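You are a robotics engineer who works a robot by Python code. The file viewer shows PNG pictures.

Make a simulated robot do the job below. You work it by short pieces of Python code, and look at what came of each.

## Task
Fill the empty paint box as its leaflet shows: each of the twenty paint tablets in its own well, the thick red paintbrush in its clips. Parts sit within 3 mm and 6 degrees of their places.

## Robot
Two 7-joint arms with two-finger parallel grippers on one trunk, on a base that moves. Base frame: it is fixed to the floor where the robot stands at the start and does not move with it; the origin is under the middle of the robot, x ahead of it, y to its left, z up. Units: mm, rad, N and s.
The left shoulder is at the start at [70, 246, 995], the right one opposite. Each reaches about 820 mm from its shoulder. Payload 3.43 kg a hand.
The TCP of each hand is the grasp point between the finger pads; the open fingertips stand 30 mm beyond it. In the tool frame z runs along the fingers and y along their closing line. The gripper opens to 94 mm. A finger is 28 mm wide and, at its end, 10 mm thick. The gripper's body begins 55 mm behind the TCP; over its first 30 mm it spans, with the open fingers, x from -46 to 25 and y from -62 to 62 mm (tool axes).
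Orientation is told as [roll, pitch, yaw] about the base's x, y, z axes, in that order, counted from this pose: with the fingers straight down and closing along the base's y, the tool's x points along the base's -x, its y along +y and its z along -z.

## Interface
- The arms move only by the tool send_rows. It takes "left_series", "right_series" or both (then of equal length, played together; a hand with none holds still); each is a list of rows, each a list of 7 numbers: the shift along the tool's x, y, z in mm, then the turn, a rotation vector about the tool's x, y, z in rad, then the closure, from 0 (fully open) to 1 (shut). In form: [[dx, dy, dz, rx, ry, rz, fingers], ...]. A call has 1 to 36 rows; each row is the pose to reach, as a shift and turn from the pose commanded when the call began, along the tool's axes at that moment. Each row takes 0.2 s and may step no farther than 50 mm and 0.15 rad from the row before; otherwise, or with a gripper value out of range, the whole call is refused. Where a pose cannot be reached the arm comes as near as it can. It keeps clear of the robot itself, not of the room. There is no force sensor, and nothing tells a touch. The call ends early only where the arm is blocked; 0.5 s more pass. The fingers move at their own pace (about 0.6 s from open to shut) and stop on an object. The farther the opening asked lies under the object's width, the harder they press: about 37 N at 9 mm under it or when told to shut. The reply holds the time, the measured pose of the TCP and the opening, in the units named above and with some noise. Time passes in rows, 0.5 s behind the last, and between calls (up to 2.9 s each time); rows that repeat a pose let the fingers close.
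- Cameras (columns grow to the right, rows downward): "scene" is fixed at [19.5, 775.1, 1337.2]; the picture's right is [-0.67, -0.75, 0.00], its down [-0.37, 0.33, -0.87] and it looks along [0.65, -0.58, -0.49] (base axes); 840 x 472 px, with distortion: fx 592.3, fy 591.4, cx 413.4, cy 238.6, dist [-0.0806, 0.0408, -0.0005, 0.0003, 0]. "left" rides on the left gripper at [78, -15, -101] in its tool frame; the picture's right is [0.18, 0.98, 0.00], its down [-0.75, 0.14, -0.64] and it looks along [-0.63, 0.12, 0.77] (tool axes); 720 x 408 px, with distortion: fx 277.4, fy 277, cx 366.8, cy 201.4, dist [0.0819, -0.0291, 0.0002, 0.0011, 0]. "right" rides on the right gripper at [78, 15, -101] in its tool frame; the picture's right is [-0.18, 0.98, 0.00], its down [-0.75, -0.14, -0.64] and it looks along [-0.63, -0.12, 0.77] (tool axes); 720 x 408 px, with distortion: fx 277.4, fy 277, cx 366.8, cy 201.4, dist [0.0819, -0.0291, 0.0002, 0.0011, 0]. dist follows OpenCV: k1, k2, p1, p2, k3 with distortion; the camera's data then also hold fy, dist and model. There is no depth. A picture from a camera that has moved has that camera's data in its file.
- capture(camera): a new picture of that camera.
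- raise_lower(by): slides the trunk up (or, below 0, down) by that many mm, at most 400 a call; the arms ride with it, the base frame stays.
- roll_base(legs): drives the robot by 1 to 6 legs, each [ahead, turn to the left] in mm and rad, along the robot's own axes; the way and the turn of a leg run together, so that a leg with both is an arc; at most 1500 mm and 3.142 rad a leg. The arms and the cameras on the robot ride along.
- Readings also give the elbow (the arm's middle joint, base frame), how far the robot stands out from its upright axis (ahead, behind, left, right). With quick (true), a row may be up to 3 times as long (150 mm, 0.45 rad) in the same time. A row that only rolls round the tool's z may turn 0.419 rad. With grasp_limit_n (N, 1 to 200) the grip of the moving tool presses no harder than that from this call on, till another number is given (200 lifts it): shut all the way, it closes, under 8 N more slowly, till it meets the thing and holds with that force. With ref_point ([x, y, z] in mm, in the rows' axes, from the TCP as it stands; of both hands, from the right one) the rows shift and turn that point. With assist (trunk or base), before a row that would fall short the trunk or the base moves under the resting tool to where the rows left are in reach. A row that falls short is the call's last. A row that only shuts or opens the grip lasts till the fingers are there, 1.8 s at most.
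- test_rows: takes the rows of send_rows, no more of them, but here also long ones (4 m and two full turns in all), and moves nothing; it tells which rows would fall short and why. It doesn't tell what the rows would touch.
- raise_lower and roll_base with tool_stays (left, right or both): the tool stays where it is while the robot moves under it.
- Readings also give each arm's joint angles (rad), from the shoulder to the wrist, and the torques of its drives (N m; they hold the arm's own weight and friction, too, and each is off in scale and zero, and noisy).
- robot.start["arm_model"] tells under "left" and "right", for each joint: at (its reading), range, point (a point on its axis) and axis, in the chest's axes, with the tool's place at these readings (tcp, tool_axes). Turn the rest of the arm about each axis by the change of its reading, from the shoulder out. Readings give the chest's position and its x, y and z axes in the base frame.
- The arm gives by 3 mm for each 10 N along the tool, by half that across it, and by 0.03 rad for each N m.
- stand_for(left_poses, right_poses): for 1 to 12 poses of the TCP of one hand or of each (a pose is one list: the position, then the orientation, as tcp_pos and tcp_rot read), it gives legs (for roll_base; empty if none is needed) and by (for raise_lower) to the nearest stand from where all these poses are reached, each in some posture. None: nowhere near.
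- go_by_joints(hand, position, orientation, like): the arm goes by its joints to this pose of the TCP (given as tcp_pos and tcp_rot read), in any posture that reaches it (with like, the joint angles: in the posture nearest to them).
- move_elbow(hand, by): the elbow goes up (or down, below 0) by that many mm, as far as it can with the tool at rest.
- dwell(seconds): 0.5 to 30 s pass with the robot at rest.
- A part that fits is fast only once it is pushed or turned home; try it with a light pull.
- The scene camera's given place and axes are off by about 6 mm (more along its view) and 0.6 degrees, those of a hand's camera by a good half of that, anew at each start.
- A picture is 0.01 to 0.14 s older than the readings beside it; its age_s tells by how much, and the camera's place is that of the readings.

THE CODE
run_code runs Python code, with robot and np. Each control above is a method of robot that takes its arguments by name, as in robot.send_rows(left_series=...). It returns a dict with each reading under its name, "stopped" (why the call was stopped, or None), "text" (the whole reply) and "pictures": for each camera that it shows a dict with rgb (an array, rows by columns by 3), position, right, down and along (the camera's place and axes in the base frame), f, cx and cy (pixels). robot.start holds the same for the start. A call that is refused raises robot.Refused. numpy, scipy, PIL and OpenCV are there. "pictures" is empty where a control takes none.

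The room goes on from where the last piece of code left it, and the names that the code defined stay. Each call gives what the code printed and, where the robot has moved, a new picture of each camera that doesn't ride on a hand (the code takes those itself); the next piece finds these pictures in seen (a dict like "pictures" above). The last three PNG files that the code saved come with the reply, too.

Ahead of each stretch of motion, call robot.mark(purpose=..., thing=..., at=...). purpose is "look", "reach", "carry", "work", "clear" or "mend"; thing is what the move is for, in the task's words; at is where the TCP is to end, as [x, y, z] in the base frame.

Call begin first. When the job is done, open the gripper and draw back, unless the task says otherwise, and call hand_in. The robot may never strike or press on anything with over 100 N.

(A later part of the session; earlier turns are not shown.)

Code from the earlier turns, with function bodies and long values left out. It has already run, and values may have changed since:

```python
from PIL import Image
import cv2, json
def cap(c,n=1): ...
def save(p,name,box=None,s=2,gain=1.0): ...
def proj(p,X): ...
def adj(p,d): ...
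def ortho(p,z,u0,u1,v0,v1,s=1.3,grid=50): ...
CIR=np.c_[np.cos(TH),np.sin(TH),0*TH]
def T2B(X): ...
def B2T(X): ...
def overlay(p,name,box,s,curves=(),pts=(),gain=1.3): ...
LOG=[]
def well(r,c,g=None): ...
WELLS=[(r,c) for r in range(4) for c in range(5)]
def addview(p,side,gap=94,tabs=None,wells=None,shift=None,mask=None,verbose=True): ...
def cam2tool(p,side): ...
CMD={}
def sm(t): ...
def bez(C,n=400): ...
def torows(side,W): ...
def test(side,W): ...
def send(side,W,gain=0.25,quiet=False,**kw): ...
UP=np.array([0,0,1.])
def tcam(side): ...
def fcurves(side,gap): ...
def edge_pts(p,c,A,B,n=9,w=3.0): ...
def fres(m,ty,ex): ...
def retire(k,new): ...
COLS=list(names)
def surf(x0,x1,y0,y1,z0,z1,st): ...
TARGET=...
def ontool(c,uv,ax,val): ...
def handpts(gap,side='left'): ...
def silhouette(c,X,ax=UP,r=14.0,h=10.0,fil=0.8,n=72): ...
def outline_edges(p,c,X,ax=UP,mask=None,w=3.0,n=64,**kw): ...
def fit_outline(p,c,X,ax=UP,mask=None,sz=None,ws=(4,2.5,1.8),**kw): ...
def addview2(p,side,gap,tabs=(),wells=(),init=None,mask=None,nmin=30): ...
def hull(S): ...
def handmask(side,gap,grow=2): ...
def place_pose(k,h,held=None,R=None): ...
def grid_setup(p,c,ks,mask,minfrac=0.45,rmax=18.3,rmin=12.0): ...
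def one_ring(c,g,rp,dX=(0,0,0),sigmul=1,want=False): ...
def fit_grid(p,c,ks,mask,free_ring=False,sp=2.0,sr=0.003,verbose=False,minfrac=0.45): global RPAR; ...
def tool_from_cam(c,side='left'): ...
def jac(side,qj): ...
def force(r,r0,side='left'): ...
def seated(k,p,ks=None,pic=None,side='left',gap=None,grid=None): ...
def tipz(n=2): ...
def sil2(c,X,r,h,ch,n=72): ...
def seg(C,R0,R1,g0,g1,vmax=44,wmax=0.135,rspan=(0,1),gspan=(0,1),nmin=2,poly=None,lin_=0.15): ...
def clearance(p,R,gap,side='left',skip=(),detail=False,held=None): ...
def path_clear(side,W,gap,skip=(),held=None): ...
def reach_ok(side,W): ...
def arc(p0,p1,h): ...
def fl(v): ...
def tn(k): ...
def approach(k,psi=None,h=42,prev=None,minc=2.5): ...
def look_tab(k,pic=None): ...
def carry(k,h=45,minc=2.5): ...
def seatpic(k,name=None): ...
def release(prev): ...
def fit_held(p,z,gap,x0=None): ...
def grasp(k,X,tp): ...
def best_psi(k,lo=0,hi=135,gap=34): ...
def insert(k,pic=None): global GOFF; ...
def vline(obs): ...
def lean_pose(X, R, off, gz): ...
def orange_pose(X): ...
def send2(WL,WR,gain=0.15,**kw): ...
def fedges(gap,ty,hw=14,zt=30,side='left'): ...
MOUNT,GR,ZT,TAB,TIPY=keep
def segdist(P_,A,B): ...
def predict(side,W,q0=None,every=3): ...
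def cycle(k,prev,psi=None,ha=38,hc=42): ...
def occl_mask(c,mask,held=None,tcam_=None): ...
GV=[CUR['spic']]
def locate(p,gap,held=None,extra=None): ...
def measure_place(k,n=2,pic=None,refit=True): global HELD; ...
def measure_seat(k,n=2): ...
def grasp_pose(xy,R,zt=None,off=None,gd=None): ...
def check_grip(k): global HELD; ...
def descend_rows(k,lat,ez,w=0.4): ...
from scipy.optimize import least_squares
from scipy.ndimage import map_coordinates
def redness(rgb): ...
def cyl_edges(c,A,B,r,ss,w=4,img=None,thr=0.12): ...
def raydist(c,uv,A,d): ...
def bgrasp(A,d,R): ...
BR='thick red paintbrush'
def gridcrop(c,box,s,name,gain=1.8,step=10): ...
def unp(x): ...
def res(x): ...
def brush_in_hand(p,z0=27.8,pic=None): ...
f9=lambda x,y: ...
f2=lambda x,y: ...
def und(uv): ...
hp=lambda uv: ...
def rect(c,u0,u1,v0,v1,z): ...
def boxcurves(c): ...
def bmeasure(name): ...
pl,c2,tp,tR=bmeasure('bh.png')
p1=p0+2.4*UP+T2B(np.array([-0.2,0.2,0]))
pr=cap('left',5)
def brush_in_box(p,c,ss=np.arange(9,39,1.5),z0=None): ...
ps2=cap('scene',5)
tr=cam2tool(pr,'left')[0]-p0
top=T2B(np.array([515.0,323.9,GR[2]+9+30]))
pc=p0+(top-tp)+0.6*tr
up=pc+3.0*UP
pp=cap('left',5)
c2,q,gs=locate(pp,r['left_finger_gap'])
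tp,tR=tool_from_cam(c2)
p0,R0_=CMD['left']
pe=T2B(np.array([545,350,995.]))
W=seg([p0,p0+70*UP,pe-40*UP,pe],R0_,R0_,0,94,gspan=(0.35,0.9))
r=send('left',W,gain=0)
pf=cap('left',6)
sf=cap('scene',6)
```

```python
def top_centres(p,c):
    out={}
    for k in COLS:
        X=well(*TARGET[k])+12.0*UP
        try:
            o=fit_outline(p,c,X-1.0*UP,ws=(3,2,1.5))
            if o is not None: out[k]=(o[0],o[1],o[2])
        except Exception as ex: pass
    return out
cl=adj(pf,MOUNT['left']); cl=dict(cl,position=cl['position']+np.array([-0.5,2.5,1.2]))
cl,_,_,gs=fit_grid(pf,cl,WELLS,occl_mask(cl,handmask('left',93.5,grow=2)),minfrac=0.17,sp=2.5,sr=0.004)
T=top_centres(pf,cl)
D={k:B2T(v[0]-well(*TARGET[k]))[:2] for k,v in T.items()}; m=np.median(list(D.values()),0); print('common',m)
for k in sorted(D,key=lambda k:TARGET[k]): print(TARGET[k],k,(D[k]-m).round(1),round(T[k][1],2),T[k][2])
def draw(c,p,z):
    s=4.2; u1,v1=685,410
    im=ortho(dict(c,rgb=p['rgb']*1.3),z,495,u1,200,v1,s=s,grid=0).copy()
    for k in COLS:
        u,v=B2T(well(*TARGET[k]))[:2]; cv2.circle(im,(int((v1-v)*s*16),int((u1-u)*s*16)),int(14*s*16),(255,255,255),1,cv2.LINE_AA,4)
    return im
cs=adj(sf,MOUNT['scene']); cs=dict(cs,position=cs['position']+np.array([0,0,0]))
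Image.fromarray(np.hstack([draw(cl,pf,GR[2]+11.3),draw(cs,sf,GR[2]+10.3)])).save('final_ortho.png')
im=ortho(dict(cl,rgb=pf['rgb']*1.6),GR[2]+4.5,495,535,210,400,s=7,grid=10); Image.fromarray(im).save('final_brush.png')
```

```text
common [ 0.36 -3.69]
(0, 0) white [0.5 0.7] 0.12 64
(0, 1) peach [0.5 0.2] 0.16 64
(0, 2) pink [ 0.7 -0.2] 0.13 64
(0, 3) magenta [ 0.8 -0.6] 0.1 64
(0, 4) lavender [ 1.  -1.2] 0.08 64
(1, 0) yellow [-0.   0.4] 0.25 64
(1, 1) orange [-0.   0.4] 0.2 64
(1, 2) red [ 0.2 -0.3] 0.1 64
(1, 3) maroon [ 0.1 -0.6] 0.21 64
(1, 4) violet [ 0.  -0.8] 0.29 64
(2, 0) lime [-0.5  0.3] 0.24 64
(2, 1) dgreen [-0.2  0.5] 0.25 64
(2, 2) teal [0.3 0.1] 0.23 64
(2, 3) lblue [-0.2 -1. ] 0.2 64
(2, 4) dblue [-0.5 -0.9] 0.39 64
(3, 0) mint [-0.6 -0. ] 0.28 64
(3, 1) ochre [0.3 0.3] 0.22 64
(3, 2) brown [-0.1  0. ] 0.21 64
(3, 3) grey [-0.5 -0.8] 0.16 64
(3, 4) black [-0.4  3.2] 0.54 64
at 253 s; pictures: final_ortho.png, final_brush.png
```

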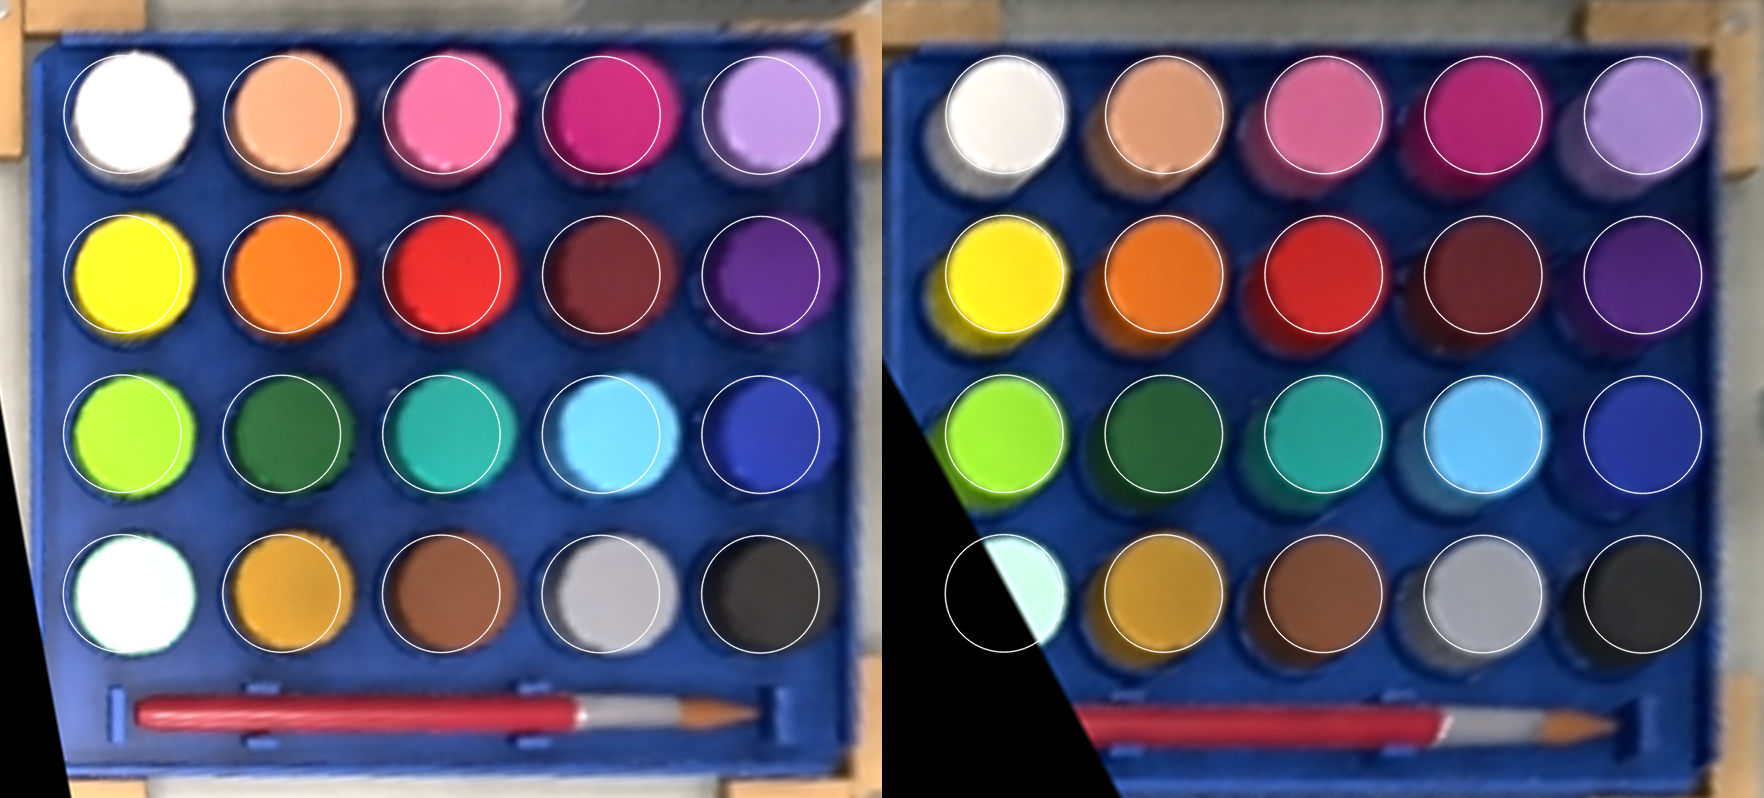

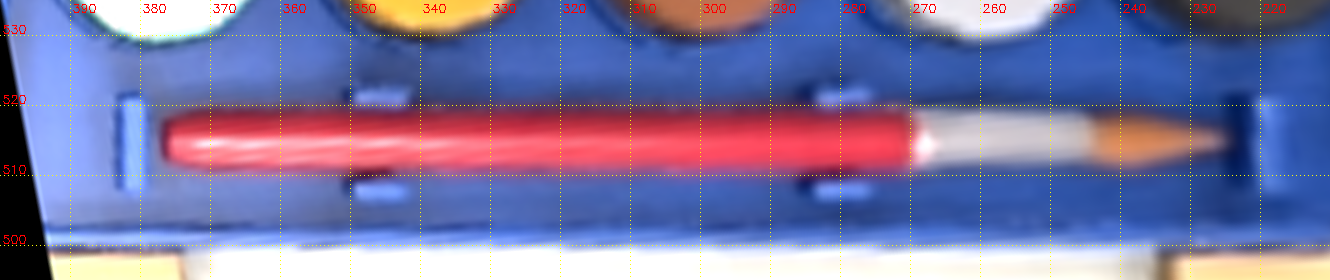

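```python
def chroma_fit(p,c,k):
    X=well(*TARGET[k]); a=p['rgb'].astype(float); ref=a[...,2]-a[...,0]      # blue box vs neutral tablet
    x=np.zeros(2)
    for it in range(4):
        P_=X+T2B(np.r_[x,0]); S=hull(np.r_[proj(c,P_+CIR*14+11.3*UP),proj(c,P_+CIR*14+4.4*UP)]); cen=S.mean(0); pts=[]
        for q in S[::max(1,len(S)//48)]:
            n=(q-cen)/np.linalg.norm(q-cen); ts=np.linspace(-3,3,31); w=q+ts[:,None]*n
            f=map_coordinates(ref,[w[:,1],w[:,0]],order=1); g=np.clip(np.gradient(f),0,None)**3
            if f[-4:].mean()-f[:4].mean()>8: pts.append(q+n*(g*ts).sum()/g.sum())
        def res(y):
            P_=X+T2B(np.r_[y,0]); S=hull(np.r_[proj(c,P_+CIR*14+11.3*UP),proj(c,P_+CIR*14+4.4*UP)]).astype(np.float32)
            return [cv2.pointPolygonTest(S,(float(q[0]),float(q[1])),True) for q in pts]
        x=least_squares(res,x+1e-2,diff_step=None,jac=lambda y:np.array([(np.array(res(y+e*0.1))-res(y-e*0.1))/0.2 for e in np.eye(2)]).T,loss='soft_l1',f_scale=0.3).x
    return x.round(1),len(pts)
for nm,p,c in(('hand',pf,dict(cl,position=cl['position']-T2B(np.r_[m,0]))),('scene',sf,cs)):
    print(nm,{k:chroma_fit(p,c,k) for k in('black','grey','brown','maroon')})
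overlay(sf,'k1.png',(380,365,450,425),14,[],gain=2.6); overlay(pf,'k2.png',(320,120,405,190),12,[],gain=2.6)
```

```text
hand {'black': (array([-0.3, -0.4]), 50), 'grey': (array([-0.3, -0.2]), 50), 'brown': (array([ 0.1, -0.2]), 50), 'maroon': (array([ 0.1, -0.3]), 50)}
scene {'black': (array([-1.3,  0.1]), 50), 'grey': (array([-1.2,  0.1]), 48), 'brown': (array([-0.7,  0.1]), 50), 'maroon': (array([-1.4, -0. ]), 48)}
at 253 s; pictures: k1.png, k2.png
```

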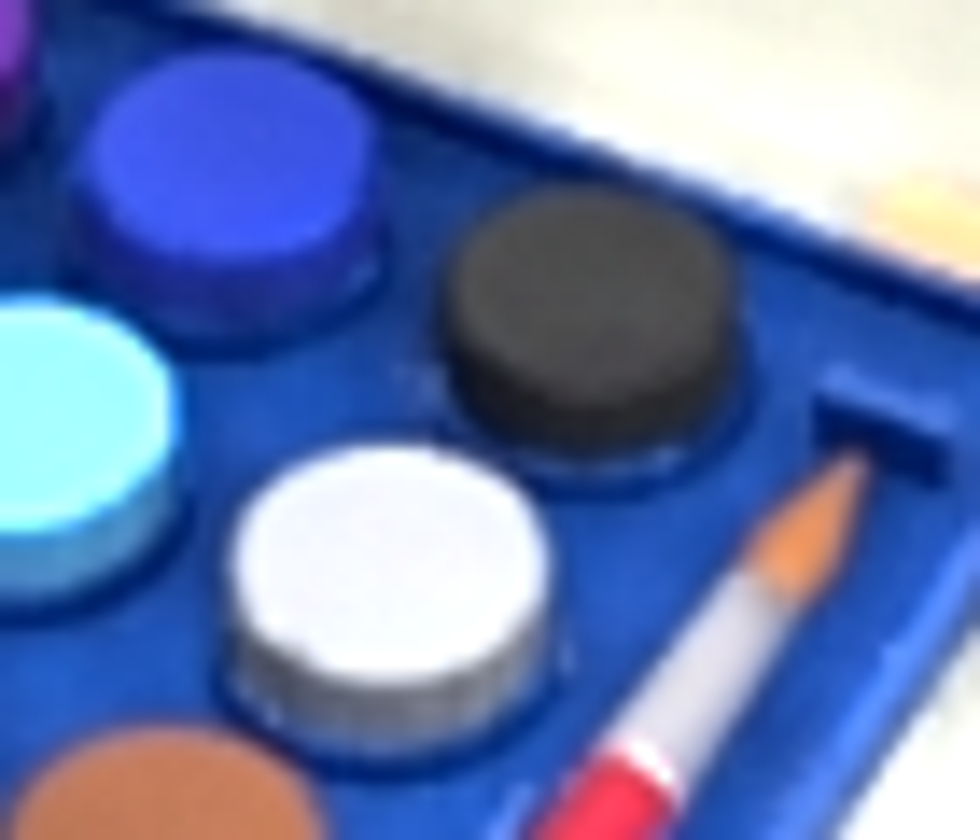

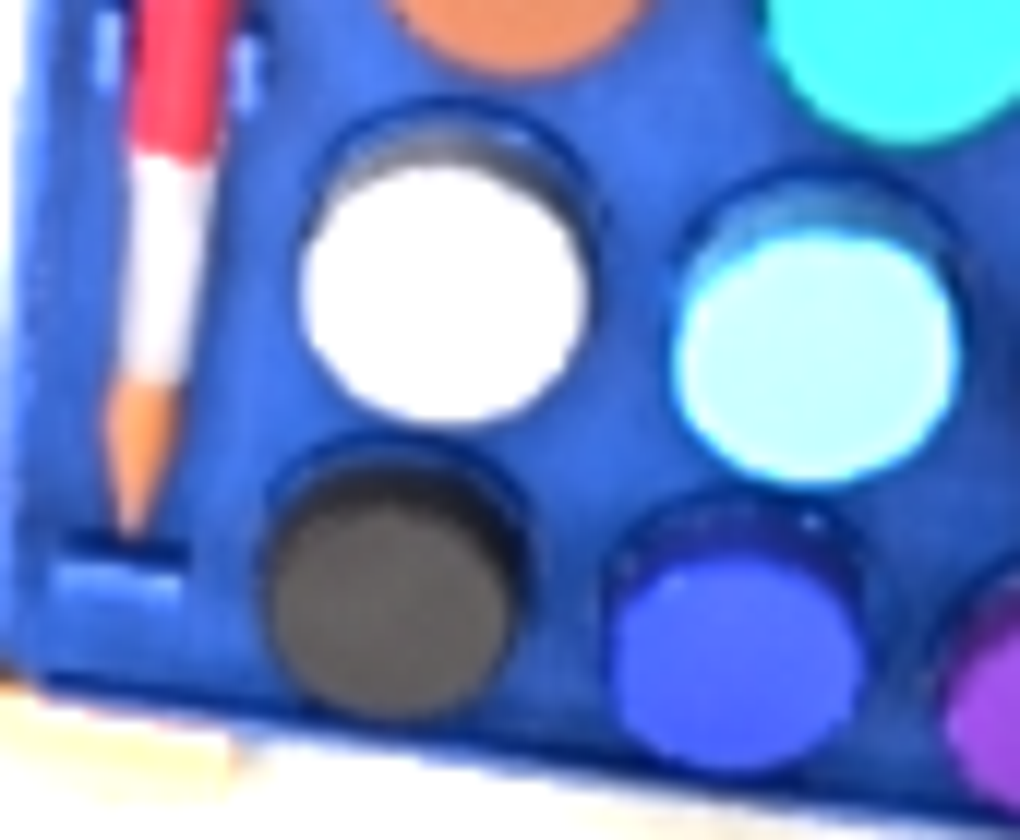

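Request:
hand_in()

```text
Handed in.
```

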